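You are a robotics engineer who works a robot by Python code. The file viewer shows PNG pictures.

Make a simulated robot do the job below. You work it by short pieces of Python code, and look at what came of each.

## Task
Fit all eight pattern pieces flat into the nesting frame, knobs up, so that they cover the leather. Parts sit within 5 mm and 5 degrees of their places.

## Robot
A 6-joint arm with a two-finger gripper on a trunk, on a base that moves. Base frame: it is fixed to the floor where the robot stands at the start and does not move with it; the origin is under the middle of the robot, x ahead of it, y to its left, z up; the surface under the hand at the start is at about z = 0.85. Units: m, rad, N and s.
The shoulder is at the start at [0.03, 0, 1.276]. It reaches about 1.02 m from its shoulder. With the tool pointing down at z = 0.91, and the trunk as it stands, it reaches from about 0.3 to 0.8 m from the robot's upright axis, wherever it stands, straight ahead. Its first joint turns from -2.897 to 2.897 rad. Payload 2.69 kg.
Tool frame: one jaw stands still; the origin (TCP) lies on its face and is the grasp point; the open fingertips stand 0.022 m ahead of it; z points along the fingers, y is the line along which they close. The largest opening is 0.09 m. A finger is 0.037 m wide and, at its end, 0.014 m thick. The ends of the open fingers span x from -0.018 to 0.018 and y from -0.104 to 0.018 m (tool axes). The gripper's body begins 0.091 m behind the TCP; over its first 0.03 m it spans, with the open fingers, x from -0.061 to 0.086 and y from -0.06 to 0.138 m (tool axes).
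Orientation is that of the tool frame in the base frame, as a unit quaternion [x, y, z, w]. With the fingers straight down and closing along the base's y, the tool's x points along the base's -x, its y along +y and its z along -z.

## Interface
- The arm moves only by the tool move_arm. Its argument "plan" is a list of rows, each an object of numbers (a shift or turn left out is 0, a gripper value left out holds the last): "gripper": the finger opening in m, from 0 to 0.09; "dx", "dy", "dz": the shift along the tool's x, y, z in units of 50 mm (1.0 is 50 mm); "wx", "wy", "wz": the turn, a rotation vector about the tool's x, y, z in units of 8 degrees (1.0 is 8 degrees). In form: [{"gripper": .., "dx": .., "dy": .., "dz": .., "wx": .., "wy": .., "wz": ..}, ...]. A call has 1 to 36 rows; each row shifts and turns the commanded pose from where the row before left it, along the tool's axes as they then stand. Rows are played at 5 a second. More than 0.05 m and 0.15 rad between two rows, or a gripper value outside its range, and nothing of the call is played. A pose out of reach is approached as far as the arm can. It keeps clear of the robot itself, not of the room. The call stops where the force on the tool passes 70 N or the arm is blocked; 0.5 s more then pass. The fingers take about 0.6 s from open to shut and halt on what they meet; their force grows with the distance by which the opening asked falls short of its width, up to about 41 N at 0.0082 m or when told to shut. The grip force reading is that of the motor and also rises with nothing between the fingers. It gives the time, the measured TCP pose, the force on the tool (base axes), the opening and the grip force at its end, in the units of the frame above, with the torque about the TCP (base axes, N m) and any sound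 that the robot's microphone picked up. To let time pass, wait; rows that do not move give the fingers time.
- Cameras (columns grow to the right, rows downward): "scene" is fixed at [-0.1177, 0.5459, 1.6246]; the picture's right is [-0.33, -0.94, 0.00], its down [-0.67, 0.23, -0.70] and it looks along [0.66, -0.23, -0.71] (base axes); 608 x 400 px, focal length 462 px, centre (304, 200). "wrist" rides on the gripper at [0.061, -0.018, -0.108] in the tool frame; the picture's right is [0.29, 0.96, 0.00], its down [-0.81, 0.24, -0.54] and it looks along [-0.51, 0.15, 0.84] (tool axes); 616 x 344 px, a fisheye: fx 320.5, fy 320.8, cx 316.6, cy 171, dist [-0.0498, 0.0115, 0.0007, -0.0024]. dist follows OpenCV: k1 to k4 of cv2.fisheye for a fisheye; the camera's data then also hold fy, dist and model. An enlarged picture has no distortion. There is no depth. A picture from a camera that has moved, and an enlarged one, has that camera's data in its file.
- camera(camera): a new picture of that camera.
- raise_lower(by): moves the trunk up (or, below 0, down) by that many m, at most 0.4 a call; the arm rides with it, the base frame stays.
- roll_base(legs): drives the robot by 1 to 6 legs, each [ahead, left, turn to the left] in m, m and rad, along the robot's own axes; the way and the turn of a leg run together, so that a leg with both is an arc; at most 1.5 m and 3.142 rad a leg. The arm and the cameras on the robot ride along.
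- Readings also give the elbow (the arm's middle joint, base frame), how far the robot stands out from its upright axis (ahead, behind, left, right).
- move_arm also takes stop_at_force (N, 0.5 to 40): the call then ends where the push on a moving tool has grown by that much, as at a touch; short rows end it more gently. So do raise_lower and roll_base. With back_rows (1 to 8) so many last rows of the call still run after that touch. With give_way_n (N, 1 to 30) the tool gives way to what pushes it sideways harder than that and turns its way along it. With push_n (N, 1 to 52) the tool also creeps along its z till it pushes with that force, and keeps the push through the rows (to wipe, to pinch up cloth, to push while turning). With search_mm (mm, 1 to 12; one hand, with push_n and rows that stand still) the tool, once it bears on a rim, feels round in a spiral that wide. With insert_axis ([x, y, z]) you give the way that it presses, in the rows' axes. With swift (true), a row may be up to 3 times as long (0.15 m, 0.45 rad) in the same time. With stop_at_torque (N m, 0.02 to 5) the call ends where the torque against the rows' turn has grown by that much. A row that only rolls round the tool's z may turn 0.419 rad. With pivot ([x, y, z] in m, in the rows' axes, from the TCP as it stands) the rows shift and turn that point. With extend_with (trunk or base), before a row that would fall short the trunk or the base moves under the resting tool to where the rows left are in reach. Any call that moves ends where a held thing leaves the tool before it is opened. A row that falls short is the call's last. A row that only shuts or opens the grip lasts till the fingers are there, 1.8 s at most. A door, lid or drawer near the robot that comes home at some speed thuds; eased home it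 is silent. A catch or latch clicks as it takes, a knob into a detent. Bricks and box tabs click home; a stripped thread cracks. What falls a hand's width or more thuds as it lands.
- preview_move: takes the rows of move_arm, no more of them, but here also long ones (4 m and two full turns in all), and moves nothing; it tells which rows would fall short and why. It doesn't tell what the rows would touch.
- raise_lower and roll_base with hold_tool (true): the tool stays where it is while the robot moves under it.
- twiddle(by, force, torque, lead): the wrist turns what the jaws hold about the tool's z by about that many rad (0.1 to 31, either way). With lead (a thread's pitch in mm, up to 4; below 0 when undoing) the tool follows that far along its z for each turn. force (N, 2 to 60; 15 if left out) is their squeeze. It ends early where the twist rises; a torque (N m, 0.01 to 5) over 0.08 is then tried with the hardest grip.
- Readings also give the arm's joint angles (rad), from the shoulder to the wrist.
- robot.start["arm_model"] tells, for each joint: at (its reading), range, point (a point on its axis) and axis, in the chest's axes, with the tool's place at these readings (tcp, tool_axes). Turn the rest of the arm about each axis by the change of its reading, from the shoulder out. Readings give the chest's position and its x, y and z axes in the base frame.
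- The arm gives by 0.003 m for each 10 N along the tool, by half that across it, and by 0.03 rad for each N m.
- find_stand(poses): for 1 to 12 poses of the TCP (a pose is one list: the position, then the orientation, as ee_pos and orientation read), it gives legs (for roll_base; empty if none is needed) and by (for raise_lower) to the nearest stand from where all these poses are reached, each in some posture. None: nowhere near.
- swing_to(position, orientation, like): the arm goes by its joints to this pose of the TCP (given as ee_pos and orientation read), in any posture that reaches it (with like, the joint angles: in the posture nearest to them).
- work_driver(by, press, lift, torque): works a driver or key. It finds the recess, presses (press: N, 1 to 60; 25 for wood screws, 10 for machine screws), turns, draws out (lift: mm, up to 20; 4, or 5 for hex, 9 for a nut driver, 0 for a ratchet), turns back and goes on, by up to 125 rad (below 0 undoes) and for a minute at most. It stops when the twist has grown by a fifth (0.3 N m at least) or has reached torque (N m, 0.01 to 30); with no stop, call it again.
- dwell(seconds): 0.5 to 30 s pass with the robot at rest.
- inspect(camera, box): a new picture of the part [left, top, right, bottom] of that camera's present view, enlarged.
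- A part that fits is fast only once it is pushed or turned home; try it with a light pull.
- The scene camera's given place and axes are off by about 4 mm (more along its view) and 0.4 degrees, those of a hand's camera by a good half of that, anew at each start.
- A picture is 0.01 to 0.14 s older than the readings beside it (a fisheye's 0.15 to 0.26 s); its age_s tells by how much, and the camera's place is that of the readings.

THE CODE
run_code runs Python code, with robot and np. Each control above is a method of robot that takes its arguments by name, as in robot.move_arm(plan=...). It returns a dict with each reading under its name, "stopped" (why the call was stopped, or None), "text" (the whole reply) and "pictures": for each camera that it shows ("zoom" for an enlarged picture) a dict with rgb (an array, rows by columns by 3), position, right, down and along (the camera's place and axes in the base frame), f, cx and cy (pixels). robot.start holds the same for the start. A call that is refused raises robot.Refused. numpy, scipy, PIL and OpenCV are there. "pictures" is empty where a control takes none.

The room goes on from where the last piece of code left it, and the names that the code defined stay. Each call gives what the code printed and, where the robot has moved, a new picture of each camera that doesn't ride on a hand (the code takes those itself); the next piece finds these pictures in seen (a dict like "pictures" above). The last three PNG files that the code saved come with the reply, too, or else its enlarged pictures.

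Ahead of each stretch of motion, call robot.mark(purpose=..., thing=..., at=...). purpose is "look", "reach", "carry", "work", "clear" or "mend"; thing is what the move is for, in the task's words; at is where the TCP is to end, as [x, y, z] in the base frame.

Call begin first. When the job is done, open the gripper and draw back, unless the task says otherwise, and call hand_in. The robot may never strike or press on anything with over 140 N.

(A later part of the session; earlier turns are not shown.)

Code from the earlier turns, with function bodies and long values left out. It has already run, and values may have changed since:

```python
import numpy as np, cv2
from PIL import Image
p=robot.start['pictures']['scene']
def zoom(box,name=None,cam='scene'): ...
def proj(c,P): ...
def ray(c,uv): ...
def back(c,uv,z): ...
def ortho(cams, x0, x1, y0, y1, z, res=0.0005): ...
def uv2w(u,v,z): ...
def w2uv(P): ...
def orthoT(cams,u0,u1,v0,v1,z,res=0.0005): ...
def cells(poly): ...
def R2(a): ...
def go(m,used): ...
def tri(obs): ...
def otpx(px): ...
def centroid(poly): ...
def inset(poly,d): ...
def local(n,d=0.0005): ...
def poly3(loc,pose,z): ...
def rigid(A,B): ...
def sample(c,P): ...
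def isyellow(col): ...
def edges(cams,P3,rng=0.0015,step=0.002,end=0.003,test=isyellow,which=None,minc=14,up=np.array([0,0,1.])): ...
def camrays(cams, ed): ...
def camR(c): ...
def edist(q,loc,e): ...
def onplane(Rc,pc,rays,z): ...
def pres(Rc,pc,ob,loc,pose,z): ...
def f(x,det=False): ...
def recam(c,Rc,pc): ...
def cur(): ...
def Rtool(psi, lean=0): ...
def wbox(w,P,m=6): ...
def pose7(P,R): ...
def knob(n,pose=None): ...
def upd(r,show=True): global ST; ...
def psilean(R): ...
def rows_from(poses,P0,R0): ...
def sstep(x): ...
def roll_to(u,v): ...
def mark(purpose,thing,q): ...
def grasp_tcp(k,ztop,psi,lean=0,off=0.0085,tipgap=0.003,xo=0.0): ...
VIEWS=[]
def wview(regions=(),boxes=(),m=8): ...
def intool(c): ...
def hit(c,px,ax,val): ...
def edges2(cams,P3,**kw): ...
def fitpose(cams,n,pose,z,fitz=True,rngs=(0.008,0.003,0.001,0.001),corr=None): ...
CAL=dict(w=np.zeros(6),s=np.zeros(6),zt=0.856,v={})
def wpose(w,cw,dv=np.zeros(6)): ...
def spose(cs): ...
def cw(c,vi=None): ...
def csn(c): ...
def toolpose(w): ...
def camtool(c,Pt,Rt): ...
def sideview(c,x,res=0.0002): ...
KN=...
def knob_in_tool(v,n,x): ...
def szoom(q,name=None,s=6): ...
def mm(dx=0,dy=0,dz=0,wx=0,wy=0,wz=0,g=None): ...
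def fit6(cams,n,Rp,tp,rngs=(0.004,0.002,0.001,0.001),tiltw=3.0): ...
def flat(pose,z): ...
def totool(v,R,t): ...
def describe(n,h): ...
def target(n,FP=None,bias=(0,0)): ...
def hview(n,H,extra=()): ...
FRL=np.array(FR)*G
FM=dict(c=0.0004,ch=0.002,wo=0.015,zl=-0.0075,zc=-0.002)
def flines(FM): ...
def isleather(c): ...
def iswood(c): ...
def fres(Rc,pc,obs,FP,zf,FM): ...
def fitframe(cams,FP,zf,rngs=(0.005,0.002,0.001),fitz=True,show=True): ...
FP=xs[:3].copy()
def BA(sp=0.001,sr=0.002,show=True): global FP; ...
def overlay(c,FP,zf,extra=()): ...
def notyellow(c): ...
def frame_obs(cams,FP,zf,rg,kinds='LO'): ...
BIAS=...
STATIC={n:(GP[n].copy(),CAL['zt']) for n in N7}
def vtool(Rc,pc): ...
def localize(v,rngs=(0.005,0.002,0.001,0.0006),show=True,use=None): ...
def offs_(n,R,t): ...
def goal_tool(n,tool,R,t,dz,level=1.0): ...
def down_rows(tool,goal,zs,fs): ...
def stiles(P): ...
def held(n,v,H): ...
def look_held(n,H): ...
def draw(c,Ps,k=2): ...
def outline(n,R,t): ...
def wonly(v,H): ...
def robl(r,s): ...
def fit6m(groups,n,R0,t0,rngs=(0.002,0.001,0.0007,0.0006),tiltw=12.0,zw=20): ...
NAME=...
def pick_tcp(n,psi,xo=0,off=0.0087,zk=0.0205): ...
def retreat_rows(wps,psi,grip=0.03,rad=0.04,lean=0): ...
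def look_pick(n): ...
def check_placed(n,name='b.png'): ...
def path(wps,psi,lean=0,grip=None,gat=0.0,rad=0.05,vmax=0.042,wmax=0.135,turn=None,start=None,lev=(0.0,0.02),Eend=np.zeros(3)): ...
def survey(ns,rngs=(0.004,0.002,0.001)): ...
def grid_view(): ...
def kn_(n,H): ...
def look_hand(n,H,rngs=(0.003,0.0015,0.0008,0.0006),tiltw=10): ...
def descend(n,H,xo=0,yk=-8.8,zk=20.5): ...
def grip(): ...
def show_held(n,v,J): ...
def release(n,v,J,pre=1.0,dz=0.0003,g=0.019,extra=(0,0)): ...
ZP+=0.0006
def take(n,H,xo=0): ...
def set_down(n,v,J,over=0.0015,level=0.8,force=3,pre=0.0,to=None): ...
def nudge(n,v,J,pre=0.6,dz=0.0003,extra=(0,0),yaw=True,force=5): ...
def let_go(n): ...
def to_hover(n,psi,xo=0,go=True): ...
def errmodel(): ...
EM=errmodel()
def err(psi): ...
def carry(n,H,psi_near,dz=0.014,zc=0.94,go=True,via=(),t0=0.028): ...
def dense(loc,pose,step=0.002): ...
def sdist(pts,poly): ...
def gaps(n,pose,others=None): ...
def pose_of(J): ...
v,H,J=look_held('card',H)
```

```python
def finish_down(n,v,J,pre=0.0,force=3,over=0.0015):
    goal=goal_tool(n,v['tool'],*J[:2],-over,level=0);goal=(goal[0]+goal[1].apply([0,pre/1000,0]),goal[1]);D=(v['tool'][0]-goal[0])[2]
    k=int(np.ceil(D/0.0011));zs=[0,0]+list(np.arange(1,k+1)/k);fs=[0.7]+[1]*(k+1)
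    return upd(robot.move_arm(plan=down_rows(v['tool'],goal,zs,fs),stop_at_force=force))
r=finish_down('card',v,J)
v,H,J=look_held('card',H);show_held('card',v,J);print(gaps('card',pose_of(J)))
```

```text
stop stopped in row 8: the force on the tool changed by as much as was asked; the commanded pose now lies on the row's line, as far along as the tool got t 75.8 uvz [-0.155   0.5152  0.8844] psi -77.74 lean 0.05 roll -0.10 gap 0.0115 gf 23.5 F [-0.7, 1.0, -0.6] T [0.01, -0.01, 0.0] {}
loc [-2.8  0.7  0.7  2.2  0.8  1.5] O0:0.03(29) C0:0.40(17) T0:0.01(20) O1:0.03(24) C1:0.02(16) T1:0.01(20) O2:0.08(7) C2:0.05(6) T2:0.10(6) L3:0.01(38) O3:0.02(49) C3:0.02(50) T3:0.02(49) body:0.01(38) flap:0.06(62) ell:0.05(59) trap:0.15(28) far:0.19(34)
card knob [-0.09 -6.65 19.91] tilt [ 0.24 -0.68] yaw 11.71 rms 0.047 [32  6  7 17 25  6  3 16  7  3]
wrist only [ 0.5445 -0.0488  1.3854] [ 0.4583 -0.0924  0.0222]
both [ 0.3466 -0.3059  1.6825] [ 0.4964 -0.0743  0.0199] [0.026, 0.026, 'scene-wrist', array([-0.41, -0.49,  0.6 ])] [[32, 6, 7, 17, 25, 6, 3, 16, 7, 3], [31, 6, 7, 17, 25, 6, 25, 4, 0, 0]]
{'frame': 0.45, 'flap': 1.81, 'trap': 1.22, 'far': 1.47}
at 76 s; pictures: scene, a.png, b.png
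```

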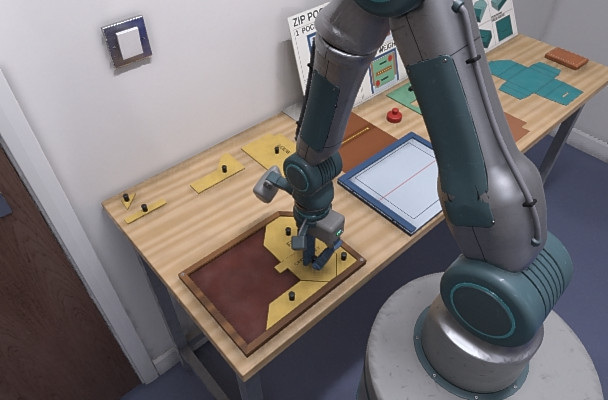

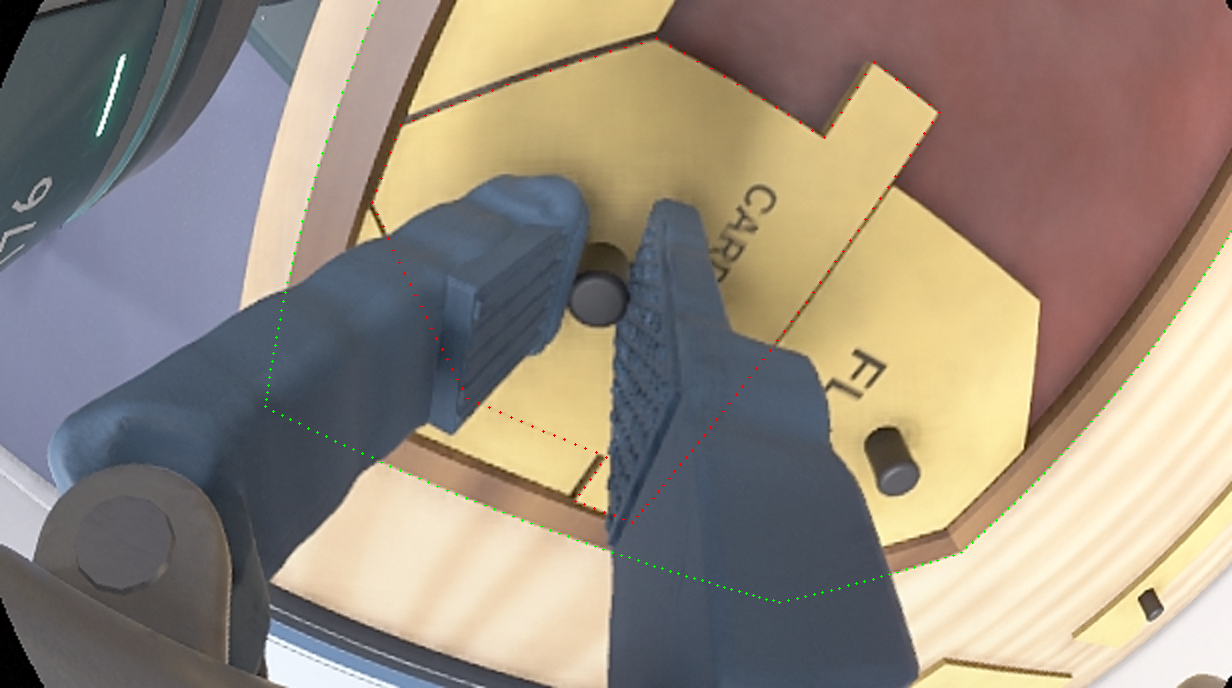

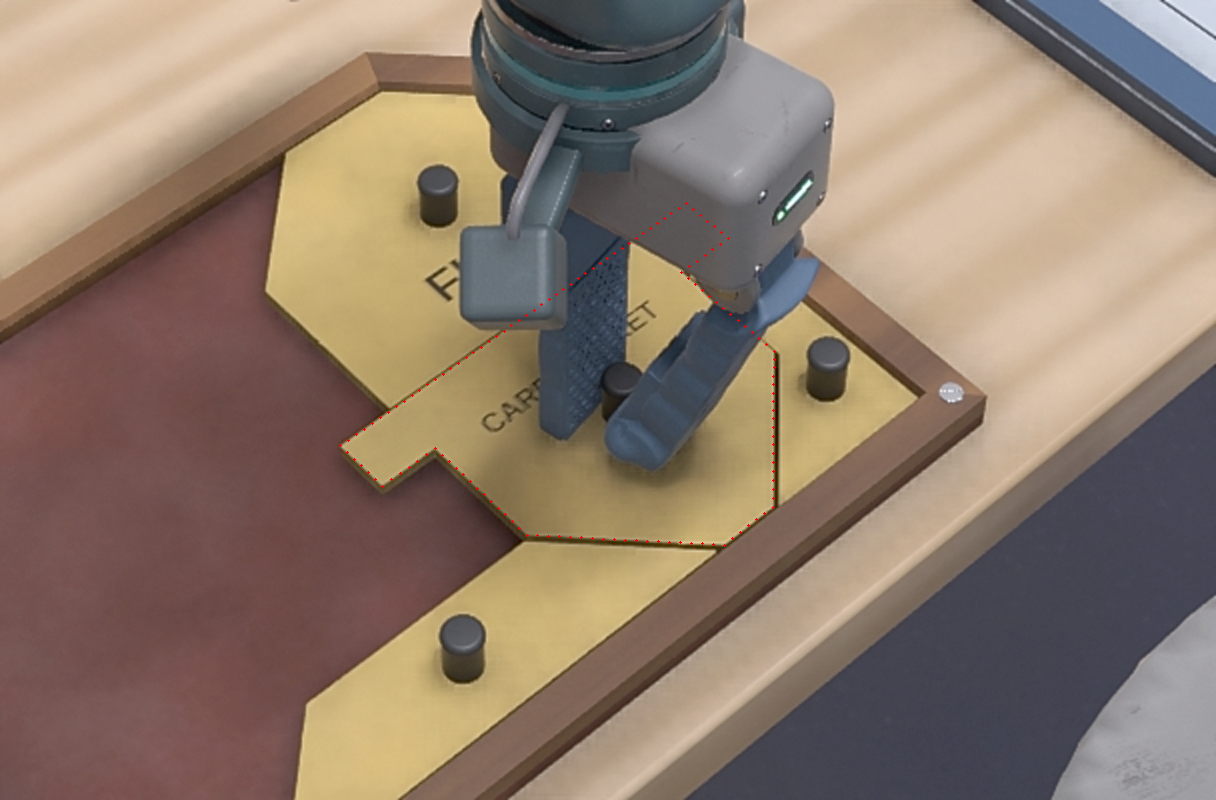

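```python
BIAS['card']=(0.8,0.25)
nudge('card',v,J,pre=0.7,dz=0.0003,yaw=False,force=6)
let_go('card')
v,H,J=look_held('card',H);print(gaps('card',pose_of(J)))
assert abs(offs_('card',*J[:2])[0][2])<0.8
survey(['body'])
EM=errmodel()
def to_hover(n,psi,xo=0,go=True):
    g=pick_tcp(n,psi,xo,0.0115,0.051)+err(psi);mark('reach',NAME[n],pick_tcp(n,psi,xo)+err(psi))
    rows=retreat_rows([[g[0],g[1],0.942],g+[0,0,0.001]],psi)+[mm(dz=1)];t=robot.preview_move(plan=rows)['text'];print(len(rows),t,g)
    assert t=='every row is in reach'
    if go: return upd(robot.move_arm(plan=rows))
# the sign board beside the BODY
print('sign foot',w2uv(back(csn(p),[[311,130],[408,77],[284,109]],0.851)))
Image.fromarray(zoom([230,0,420,160])['rgb']).save('a.png')
```

```text
[-0.0737  1.2614  1.38    0.      0.      0.    ]
stop None t 76.6 uvz [-0.1553  0.5156  0.8827] psi -77.74 lean -0.04 roll -0.41 gap 0.0111 gf 24.1 F [-0.1, 0.2, 2.2] T [0.03, 0.07, 0.01] {}
[-0.466, 0.471, 0.0, 2.452, 0.0, 0.223, 1.436]
stop None t 77.4 uvz [-0.1544  0.5165  0.8833] psi -77.74 lean -0.26 roll -0.01 gap 0.0194 gf 0.1 F [-0.7, 0.4, 3.1] T [0.04, 0.0, -0.04] {}
loc [-2.4  1.   1.5  0.6  0.5  1.9] O0:0.05(26) C0:0.11(7) T0:0.03(18) O1:0.04(27) C1:0.01(21) T1:0.01(22) O2:0.10(7) C2:0.06(6) T2:0.10(6) L3:0.01(38) O3:0.02(49) C3:0.02(50) T3:0.02(48) body:0.01(41) flap:0.07(65) ell:0.05(58) trap:0.12(28) far:0.02(32)
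card knob [ 0.15 -7.46 19.74] tilt [ 0.4  -0.12] yaw 11.64 rms 0.04 [32  6  7 17 24  6  1 17  7  4]
wrist only [ 0.3531 -0.4371  0.039 ] [-0.0405  0.016   0.0761]
both [ 0.0962 -0.6995  0.5168] [-0.0038  0.0224  0.0733] [0.022, 0.027, 'scene-wrist', array([-0.52, -0.51,  0.97])] [[32, 6, 7, 17, 24, 6, 1, 17, 6, 4], [33, 6, 7, 17, 25, 6, 25, 6, 0, 0]]
{'frame': 0.43, 'flap': 1.89, 'trap': 1.13, 'far': 1.39}
body moved [-0.1  0.1] 0.01 0.039 [ 3  0  0 33  6  6 46 55]
err model [ 2.9214 -0.5647  2.7176 -1.7932] 0.6502053355752065
sign foot [[0.156  0.8586 0.851 ]
 [0.579  0.8609 0.851 ]
 [0.1646 0.9866 0.851 ]]
at 77 s; pictures: scene, a.png
```

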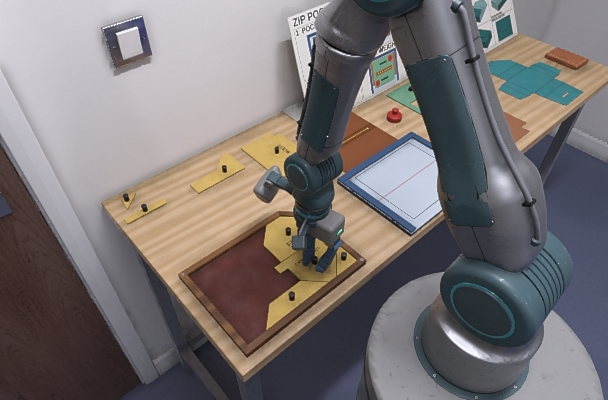

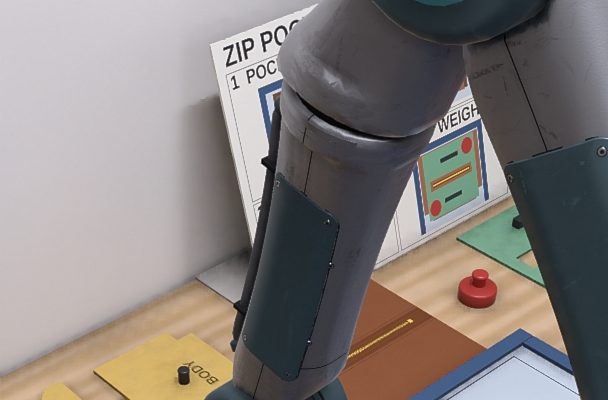

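```python
survey(['ell'])
to_hover('ell',100)
check_placed('card');check_placed('trap',None);check_placed('far',None);check_placed('flap',None)
v,H=look_pick('ell')
```

```text
ell moved [ 0. -0.] -0.03 0.088 [66 36  6 25 36 16]
30 every row is in reach [-0.12    0.8624  0.9072]
stop None t 83.8 uvz [-0.1214  0.8622  0.9064] psi 100.06 lean -0.10 roll -0.06 gap 0.0303 gf 0.0 F [0.2, -0.5, -0.6] T [0.0, 0.02, -0.02] {}
card placed: off [0.35 0.06] 0.07 0.079 [66  6  7 17 25  6 25 17  6  6]
trap placed: off [0.23 0.53] 0.02 0.033 [24 36 24 75]
far placed: off [ 0.78 -0.21] 0.01 0.024 [26 36  6 16 24]
flap placed: off [0.74 0.17] -0.0 0.033 [26 25 16 25 26 56]
ell knob [  1.33 -10.2   50.5 ] tilt [ 0.33 -0.11] yaw 9.82 rms 0.05 [43 27  3 25 36 16]
[-0.1336  0.8797  0.0049  0.8554] [-0.1373  0.8752  0.0027]
at 84 s; pictures: scene, b.png, a.png
```

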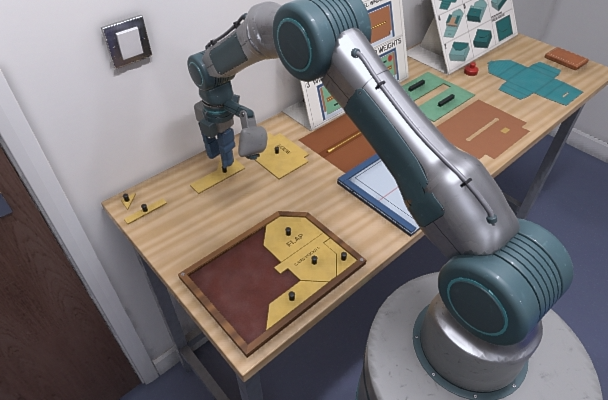

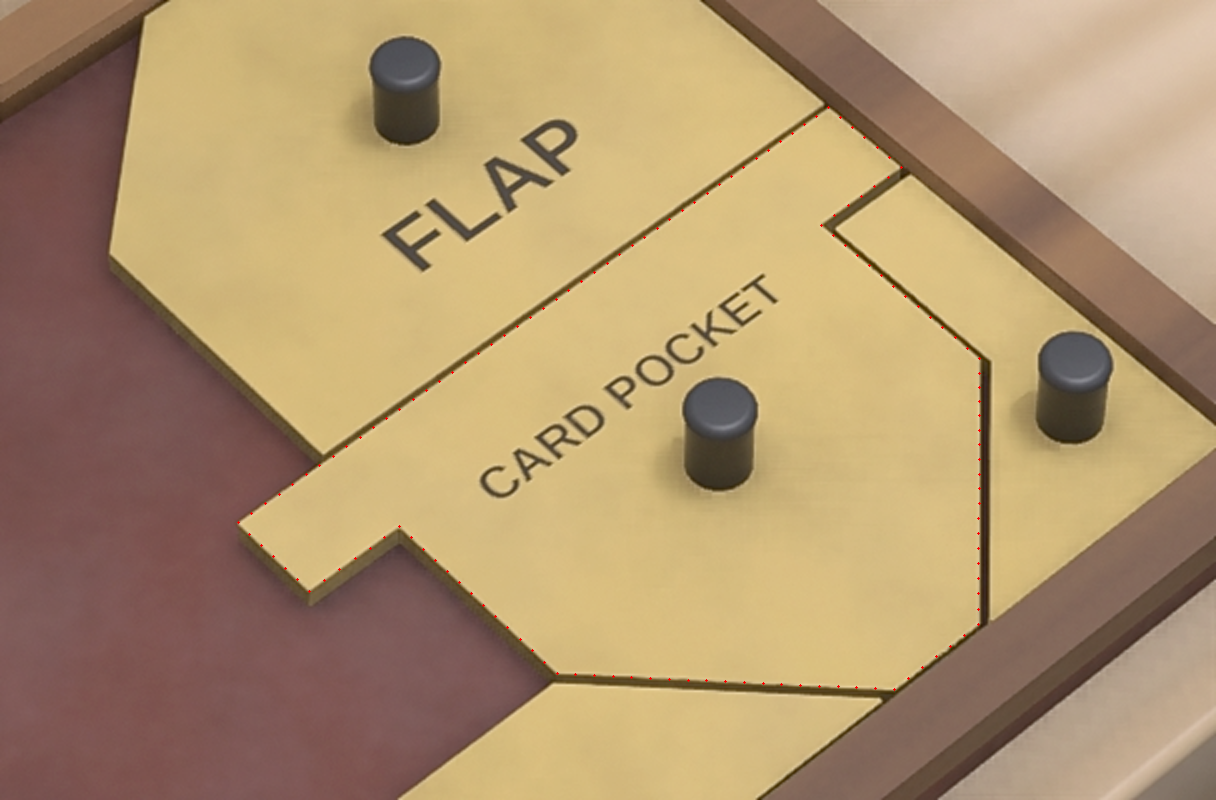

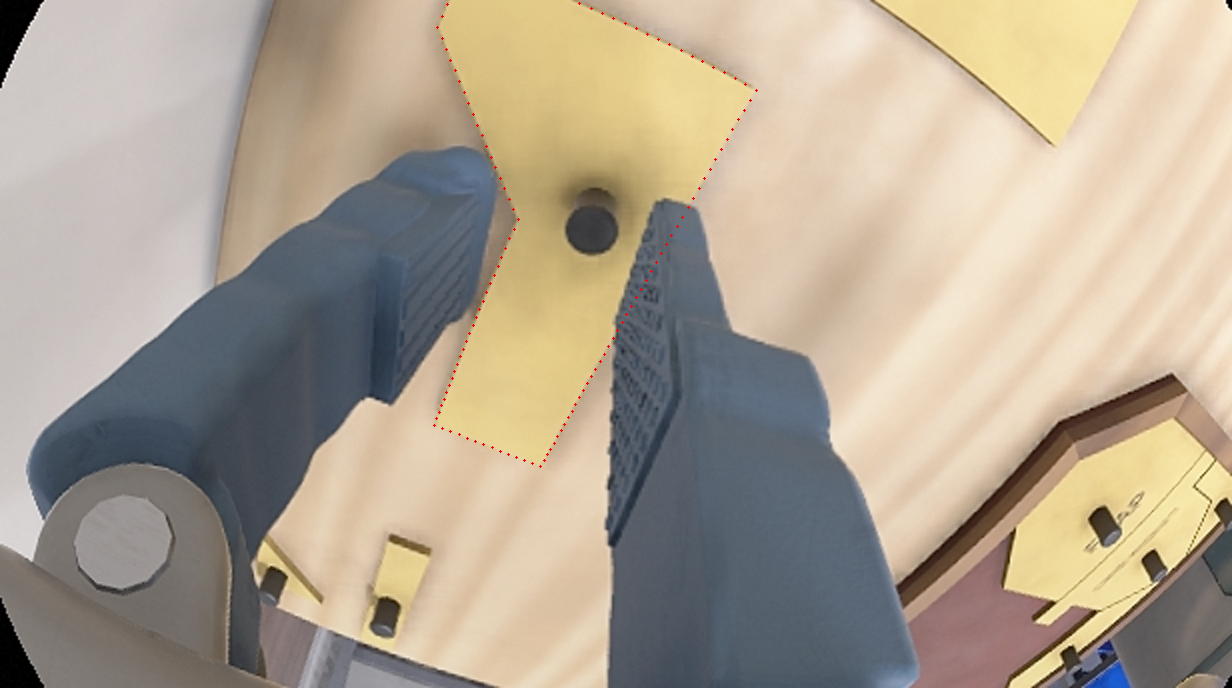

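```python
BIAS['ell']=(0.0,0.15);print(gaps('ell',target('ell',bias=BIAS['ell'])))
v,H=take('ell',H,0)
carry('ell',H,-80,dz=0.013)
v,H,J=look_held('ell',H);show_held('ell',v,J);print(gaps('ell',pose_of(J)))
```

```text
{'frame': 1.43, 'card': 1.08, 'trap': 1.16}
stop None t 85.7 uvz [-0.12    0.8647  0.8769] psi 100.06 lean -0.10 roll -0.06 gap 0.0303 gf 0.0 F [-0.3, -1.2, 2.7] T [0.01, 0.0, -0.01] {}
ell knob [ 0.   -7.8  20.62] tilt [0.38 0.05] yaw 9.77 rms 0.073 [41 29  4 14 36 16]
stop None t 87.4 uvz [-0.1207  0.8644  0.8776] psi 100.06 lean -0.32 roll 0.35 gap 0.0117 gf 24.0 F [1.1, -1.5, 4.2] T [-0.04, 0.05, -0.02] {}
ell knob [ 0.08 -7.43 19.8 ] tilt [0.12 2.48] yaw 9.83 rms 0.07 [39 29  5 15 13 16]
31 every row is in reach [-0.2965  0.5189  0.8949] -79.81518087505916
stop None t 94.0 uvz [-0.2957  0.5199  0.8933] psi -79.69 lean -0.11 roll 0.20 gap 0.0117 gf 24.0 F [-0.1, 0.6, -0.6] T [0.04, 0.02, 0.03] {}
[-0.843, 0.485, 0.0, 2.34, 0.0, 0.311, 1.843]
loc [-3.3  0.4 -1.   0.7  1.3  1.9] O0:0.11(31) C0:0.58(5) T0:0.10(28) O1:0.08(41) C1:0.02(32) T1:0.05(47) L3:0.04(42) O3:0.04(49) C3:0.04(42) T3:0.04(42) O4:0.02(49) T4:0.02(43) flap:0.04(54) card:0.06(84) trap:0.13(28) strip:0.16(35) far:0.19(61)
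ell knob [ 0.03 -7.33 19.75] tilt [-0.    3.32] yaw 9.9 rms 0.07 [39 29  5 14 13  5]
wrist only [ 1.5445 -0.3054 10.8877] [-3.1558 -0.409   0.0189]
both [ 1.6001 -0.3115 11.0334] [-2.4468 -0.2709  0.0864] [0.025, 0.018, 'scene-wrist', array([0.14, 0.25, 0.02])] [[39, 29, 5, 15, 13, 6], [21, 36, 6, 18, 33, 16]]
{'frame': 1.04, 'card': 0.55, 'trap': -0.15}
at 94 s; pictures: scene, a.png, b.png
```

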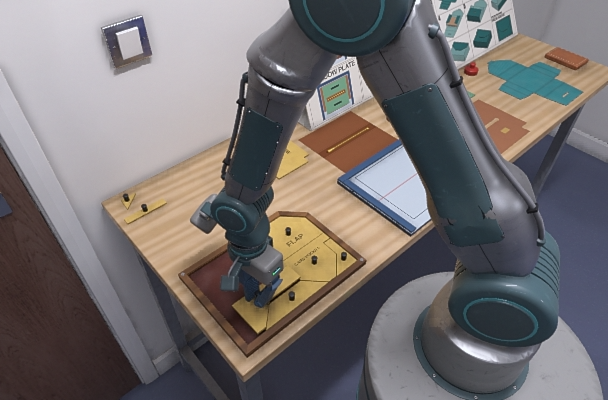

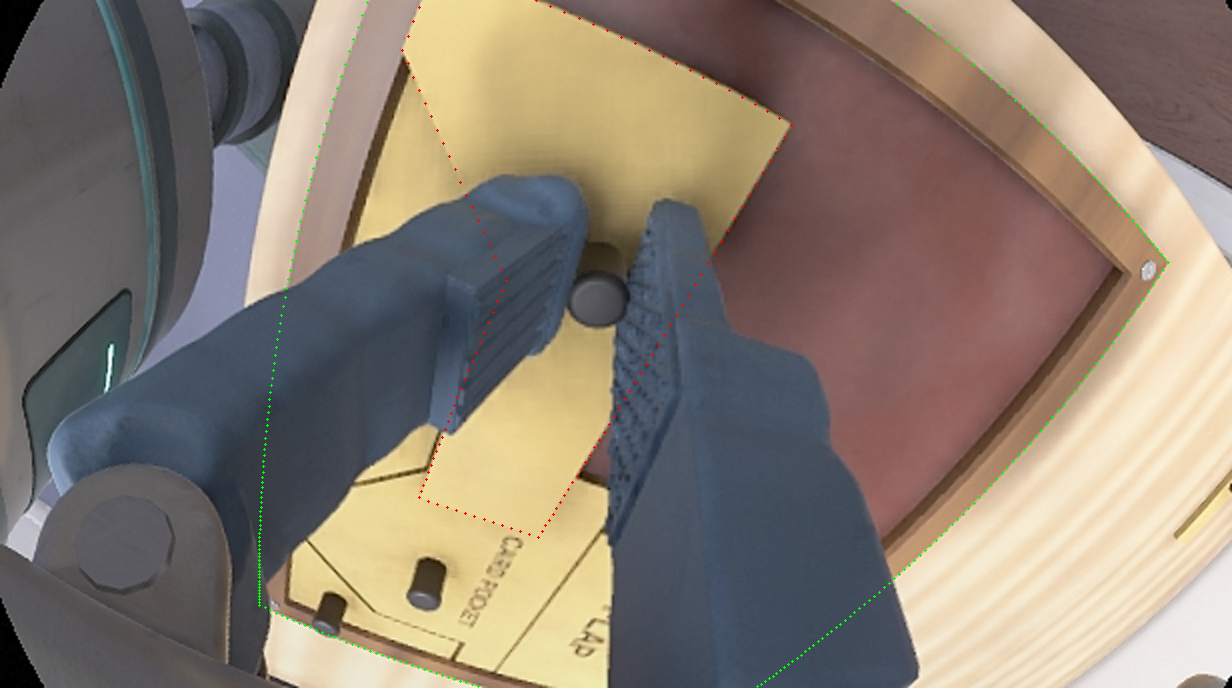

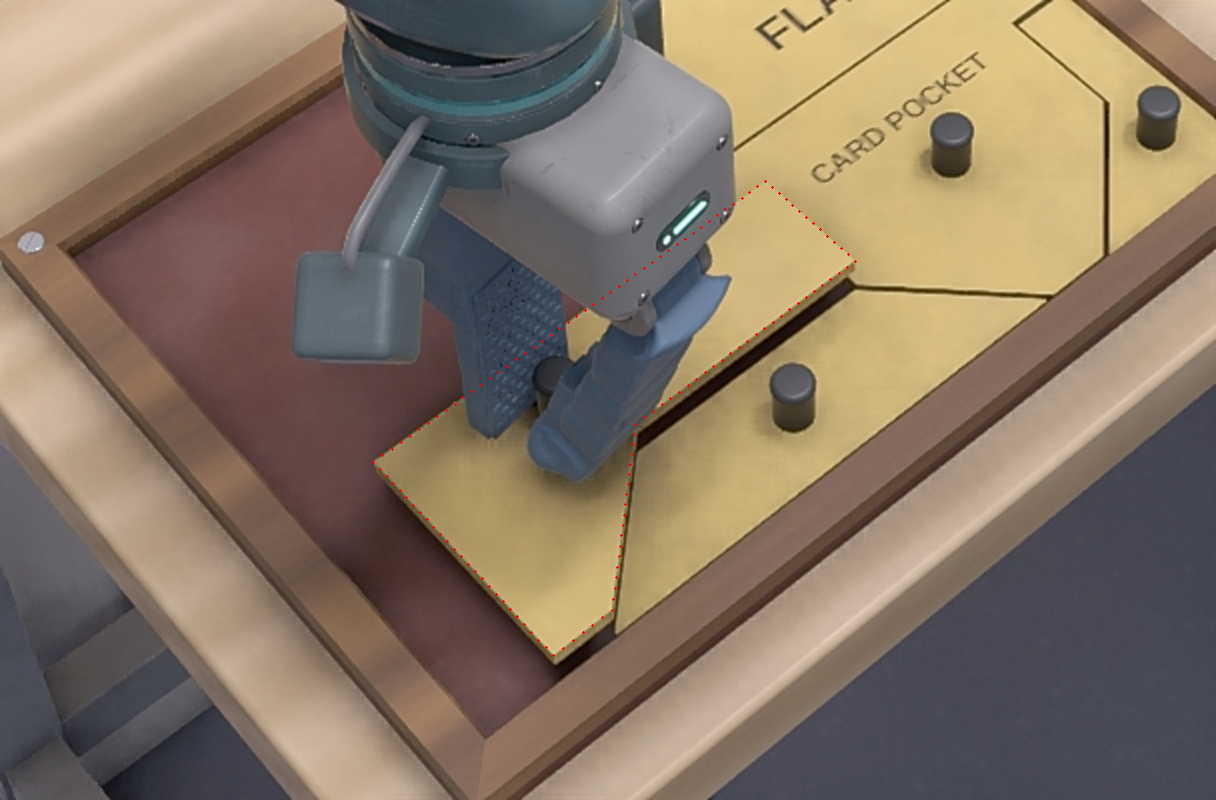

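```python
def finish_down(n,v,J,pre=0.0,force=4,over=0.0015):
    goal=goal_tool(n,v['tool'],*J[:2],-over,level=0);goal=(goal[0]+goal[1].apply([0,pre/1000,0]),goal[1]);D=(v['tool'][0]-goal[0])[2]
    zs=[];z=0
    while z<D-1e-6:
        z=min(D,z+([0.0003,0.0007,0.001][len(zs)]*(D>0.008) if len(zs)<3 else 0.0015 if D-z>0.005 else 0.001));zs.append(z/D)
    return upd(robot.move_arm(plan=down_rows(v['tool'],goal,zs,[0.7]+[1]*(len(zs)-1)),stop_at_force=force))
BIAS['ell']=(-0.1,0.25)
r=finish_down('ell',v,J)
v,H,J=look_held('ell',H);show_held('ell',v,J);print(gaps('ell',pose_of(J)))
```

```text
stop stopped in row 12: the force on the tool changed by as much as was asked; the commanded pose now lies on the row's line, as far along as the tool got t 96.8 uvz [-0.2967  0.5203  0.8834] psi -79.53 lean -0.11 roll 0.20 gap 0.0117 gf 24.0 F [0.8, 0.5, 1.2] T [0.02, -0.01, 0.0] {}
loc [-1.5  1.5  1.1  0.5  2.2  0.1] O0:0.09(29) C0:0.14(11) T0:0.08(40) O1:0.14(22) C1:0.03(25) T1:0.12(30) L3:0.04(41) O3:0.03(49) C3:0.04(41) T3:0.03(41) O4:0.03(49) T4:0.03(44) flap:0.06(44) card:0.11(102) trap:0.20(43) strip:0.10(29) far:0.18(64)
ell knob [ 0.11 -7.43 19.59] tilt [-0.1   2.48] yaw 9.83 rms 0.039 [40 29  5 15 13 16]
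wrist only [0.0014 0.6343 0.8022] [-2.3656 -0.1089  0.1312]
both [-0.111   0.4829  1.1557] [-2.2657 -0.0804  0.1233] [0.021, 0.017, 'scene-wrist', array([-0.22, -0.26,  0.61])] [[40, 29, 5, 15, 13, 16], [18, 36, 6, 20, 33, 16]]
{'frame': 1.92, 'card': 0.31, 'trap': 1.74}
at 97 s; pictures: scene, a.png, b.png
```

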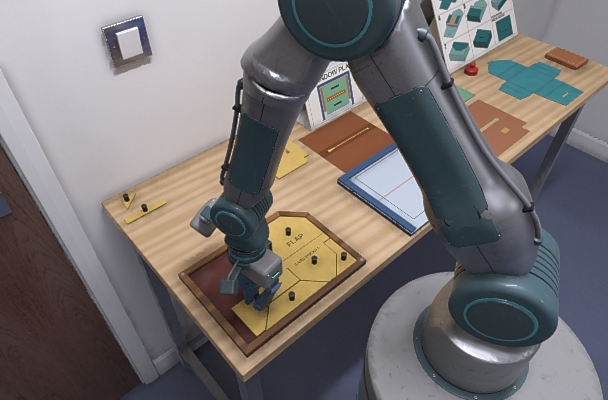

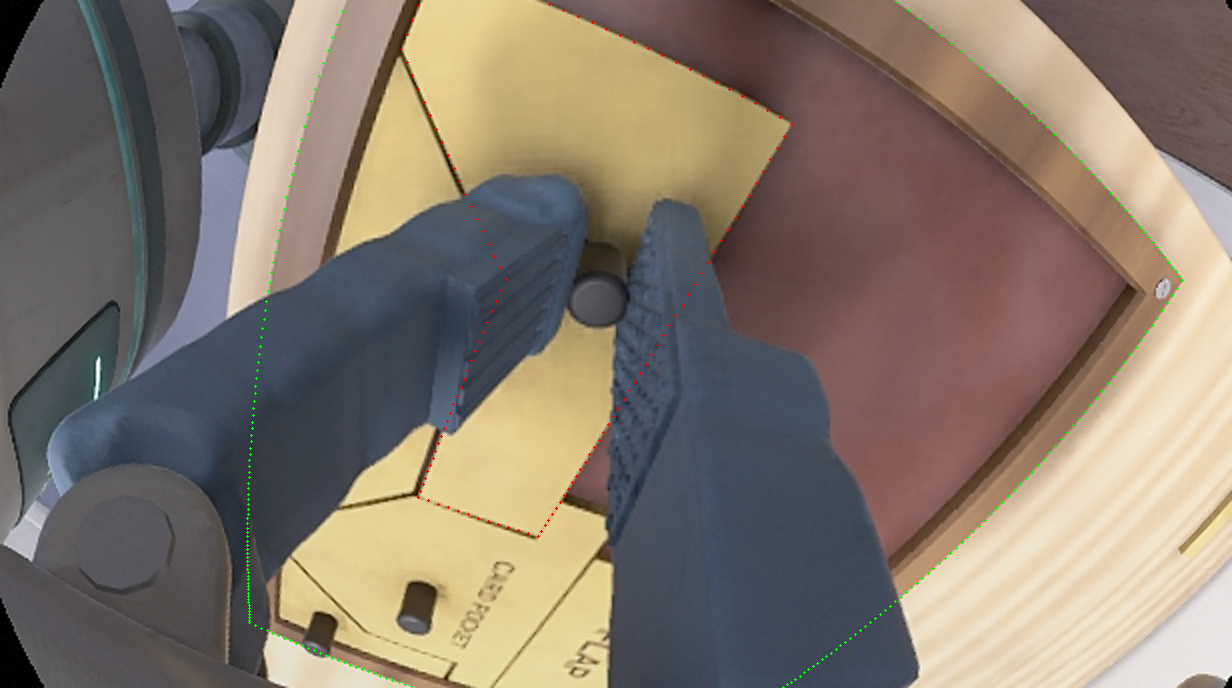

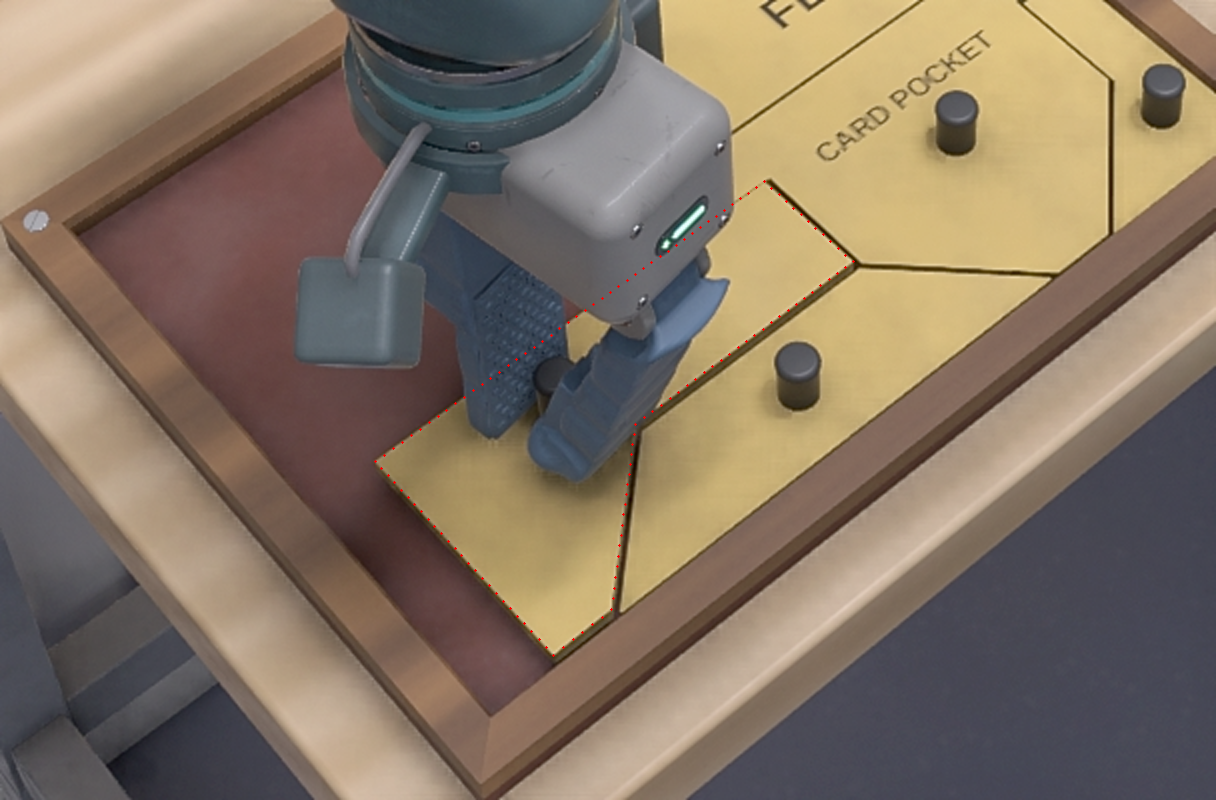

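```python
BIAS['ell']=(0.25,-0.2)
release('ell',v,J,pre=0.3,dz=0.0008)
v,H,J=look_held('ell',H);print(gaps('ell',pose_of(J)))
d,w=offs_('ell',*J[:2]);assert abs(d[2])<1.0
to_hover('body',15)
check_placed('ell');check_placed('card',None);check_placed('trap',None)
v,H=look_pick('body')
```

```text
[-0.3077 -0.7003  0.3522 -0.0005 -0.0003  0.1233]
stop None t 97.9 uvz [-0.2969  0.52    0.8828] psi -80.04 lean -0.17 roll 0.30 gap 0.0185 gf 0.1 F [-1.3, 0.7, 1.5] T [-0.02, 0.05, 0.06] {}
loc [-1.8  2.   0.5  0.5  2.7  3.1] O0:0.15(27) T0:0.13(44) O1:0.13(23) C1:0.03(27) T1:0.11(30) L3:0.04(42) O3:0.03(50) C3:0.04(42) T3:0.03(43) O4:0.02(48) T4:0.03(44) flap:0.05(44) card:0.06(107) trap:0.16(49) strip:0.10(28) far:0.16(68)
ell knob [ 0.26 -7.47 20.8 ] tilt [0.25 0.82] yaw 9.61 rms 0.061 [40 29  4 13 20 16]
wrist only [ 0.5141 -0.6053 -0.1711] [-0.4353 -0.1597 -0.1286]
both [ 0.4795 -0.71    0.0047] [-0.4303 -0.1568 -0.1415] [0.036, 0.015, 'scene-wrist', array([-0.08, -0.21,  0.34])] [[40, 29, 4, 13, 20, 16], [20, 36, 6, 13, 0, 16]]
{'frame': 0.44, 'card': 1.35, 'trap': -0.13}
20 every row is in reach [0.0117 0.8365 0.9072]
stop None t 102.2 uvz [0.0131 0.837  0.9068] psi 14.79 lean -0.15 roll -0.07 gap 0.0294 gf 0.1 F [0.3, 0.8, 0.9] T [-0.01, -0.02, -0.01] {}
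ell placed: off [ 0.53 -0.09] -0.11 0.063 [66 36  6 25 36 16]
card placed: off [0.35 0.06] 0.07 0.079 [66  6  7 17 25  6 25 17  7  6]
trap placed: off [0.4 0.3] 0.07 0.039 [24 36 24 75]
body knob [ 0.04 -9.3  49.99] tilt [ 0.29 -0.23] yaw -75.81 rms 0.033 [22  0  0 27  0  0 34 43]
[0.0209 0.8396 0.0107 0.8569] [0.0166 0.8392 0.0059]
at 102 s; pictures: scene, b.png, a.png
```

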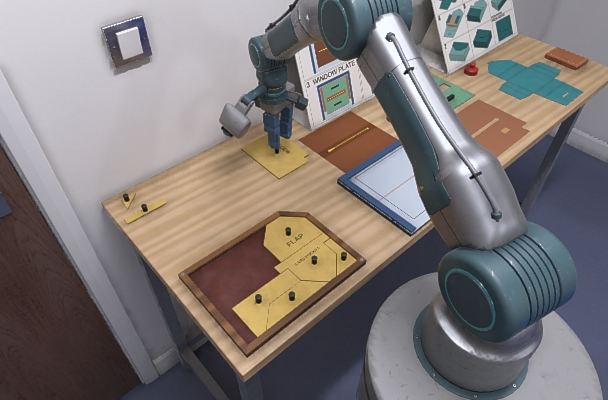

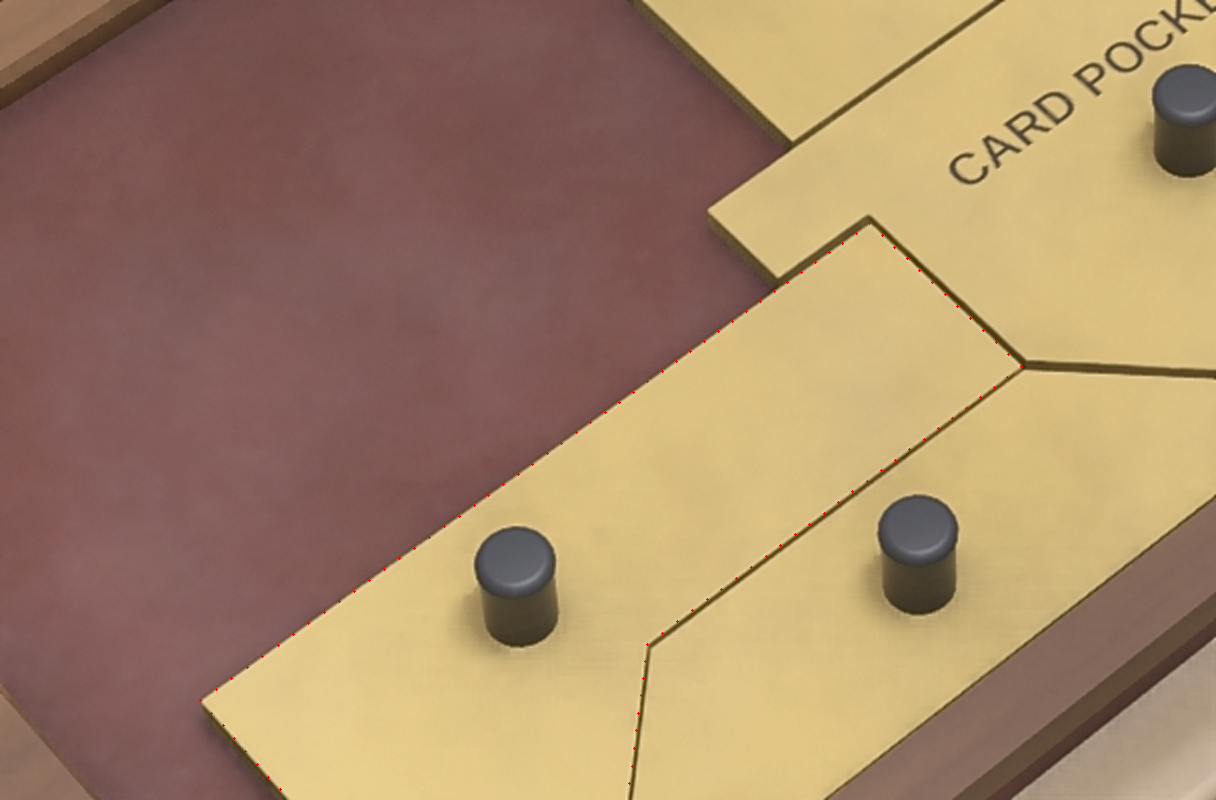

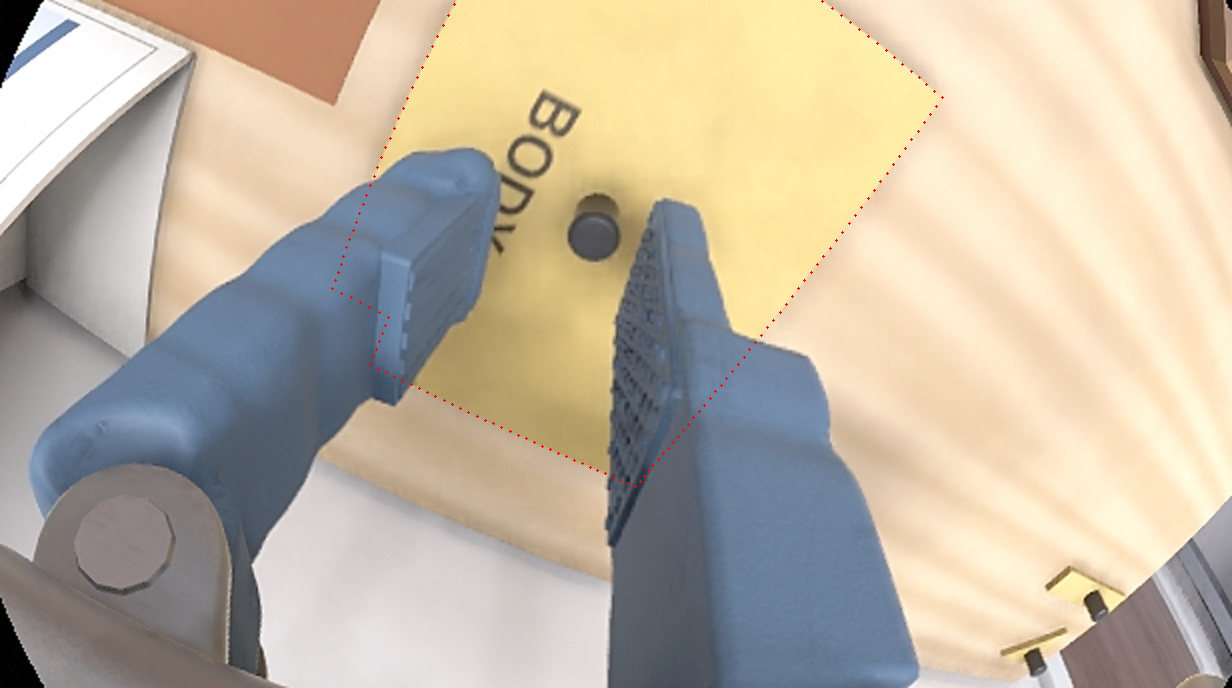

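```python
HP=[]
def hand_pic(tool,name=None):
    z=csn(szoom(w2uv(tool[0]+tool[1].apply([0,0.03,-0.11])),None,2.4));HP.append((z,tool))
    if name: Image.fromarray(z['rgb']).resize((1216,800),Image.BICUBIC).save(name)
def tool_from_piece(n,H):
    R,t=flat(*STATIC[n]);Rt=R*H[0].inv();return t-Rt.apply(H[1]),Rt
hand_pic(tool_from_piece('body',H))
BIAS['body']=(-0.2,0.45);print(gaps('body',target('body',bias=BIAS['body'])))
v,H=take('body',H,0)
carry('body',H,-75,dz=0.015)
v,H,J=look_held('body',H);show_held('body',v,J);print(gaps('body',pose_of(J)));hand_pic(v['tool'])
```

```text
{'frame': 0.83, 'flap': 2.39, 'card': 1.2, 'ell': 1.63}
stop None t 104.4 uvz [0.0136 0.8386 0.8791] psi 15.26 lean -0.29 roll -0.14 gap 0.0294 gf 0.0 F [0.7, 0.2, -0.1] T [0.02, 0.05, 0.01] {}
body knob [ 0.4  -8.95 21.49] tilt [ 0.31 -0.02] yaw -75.26 rms 0.028 [27  0  0 25  0  0 41 35]
stop None t 106.1 uvz [0.014  0.8382 0.8791] psi 15.26 lean 0.11 roll -0.04 gap 0.0117 gf 24.5 F [0.8, 0.1, 1.4] T [0.01, -0.01, 0.0] {}
body knob [ 0.64 -6.83 21.05] tilt [0.04 0.22] yaw -75.28 rms 0.034 [29  0  0 34  0  0 33 36]
20 every row is in reach [-0.285   0.6005  0.8982] -74.93223904522007
stop None t 110.4 uvz [-0.2879  0.5995  0.899 ] psi -74.87 lean -0.05 roll -0.15 gap 0.0117 gf 24.4 F [0.2, 0.9, -1.1] T [0.03, -0.02, 0.0] {}
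[-0.75, 0.565, 0.0, 2.126, 0.002, 0.45, 1.665]
loc [-2.6  0.8  0.7  2.6  2.6  1.1] O0:0.04(53) C0:0.08(51) T0:0.05(50) O1:0.06(25) C1:0.06(19) T1:0.02(22) O2:0.01(19) C2:0.03(15) T2:0.03(16) L3:0.02(6) O3:0.07(43) C3:0.02(18) T3:0.05(18) O4:0.12(20) flap:0.07(69) card:0.09(35) ell:0.08(37) trap:0.28(92) strip:0.08(64) tri:0.03(31)
body knob [ 0.6  -6.87 21.11] tilt [ 0.1  -0.25] yaw -75.33 rms 0.017 [29  0  0 33  0  0 30 36]
wrist only [-2.0946 -1.3824 13.1542] [-0.0641  0.0648 -0.0302]
both [-2.1278 -1.5014 13.4193] [-0.0141  0.0746 -0.0298] [0.01, 0.012, 'scene-wrist', array([-0.09, -0.19,  0.56])] [[29, 0, 0, 34, 0, 0, 30, 36], [46, 7, 6, 56, 6, 7, 36, 27]]
{'frame': -1.07, 'flap': 4.52, 'card': -0.33, 'ell': 0.17}
at 110 s; pictures: scene, a.png, b.png
```

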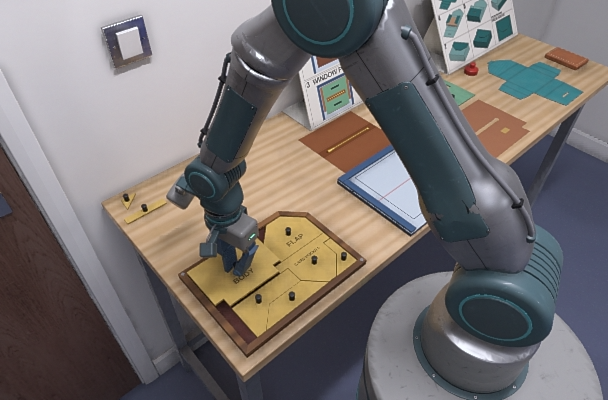

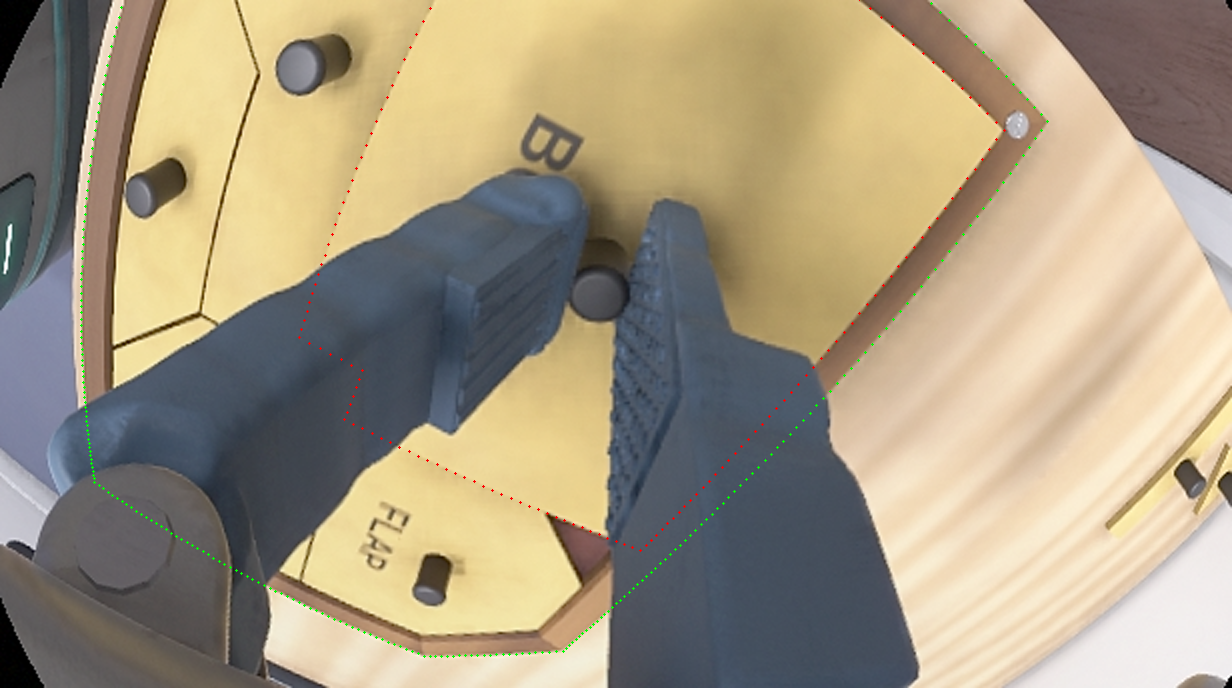

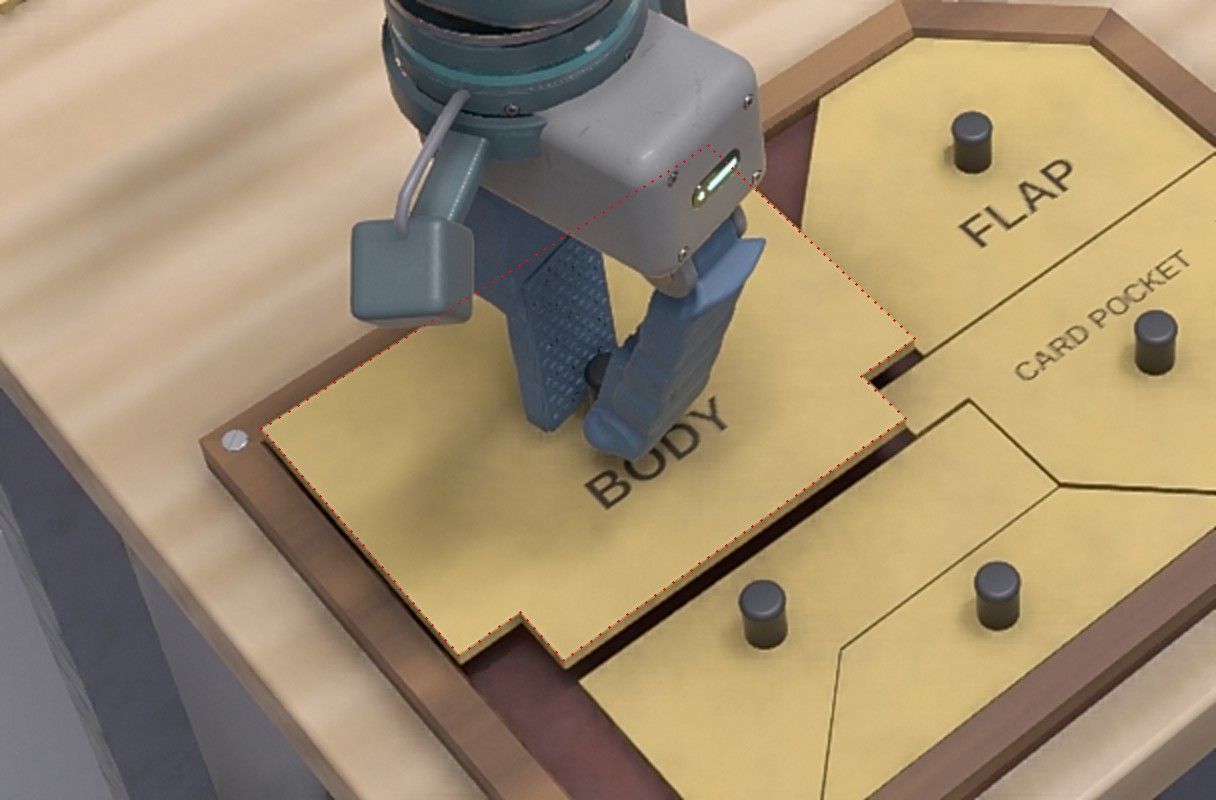

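```python
r=finish_down('body',v,J)
v,H,J=look_held('body',H);show_held('body',v,J);print(gaps('body',pose_of(J)))
```

```text
stop stopped in row 13: the force on the tool changed by as much as was asked; the commanded pose now lies on the row's line, as far along as the tool got t 113.7 uvz [-0.2869  0.5996  0.8847] psi -74.87 lean -0.05 roll -0.15 gap 0.0117 gf 24.0 F [-0.1, 0.2, -0.7] T [0.0, 0.02, -0.03] {}
loc [-1.6  1.4  0.5  2.8  0.9  0.8] O0:0.06(51) C0:0.08(46) T0:0.06(49) O1:0.08(22) C1:0.04(22) T1:0.02(22) O2:0.02(19) C2:0.06(15) T2:0.03(16) L3:0.00(7) O3:0.05(44) C3:0.01(43) T3:0.05(43) O4:0.10(18) C4:0.37(19) T4:0.10(20) flap:0.13(86) card:0.10(37) ell:0.10(58) trap:0.28(86) strip:0.11(55) tri:0.04(18)
body knob [ 0.35 -6.92 21.12] tilt [ 0.07 -0.33] yaw -75.37 rms 0.038 [28  0  0 29  0  0 33 36]
wrist only [-0.0828 -0.1691  0.3867] [0.0572 0.1092 0.0271]
both [-0.2538 -0.428   0.7653] [0.0621 0.0817 0.026 ] [0.017, 0.011, 'scene-wrist', array([-0.3 , -0.53,  0.78])] [[29, 0, 0, 29, 0, 0, 33, 36], [46, 7, 6, 56, 7, 6, 35, 25]]
{'frame': 0.8, 'flap': 2.63, 'card': 0.81, 'ell': 1.18}
at 114 s; pictures: scene, a.png, b.png
```

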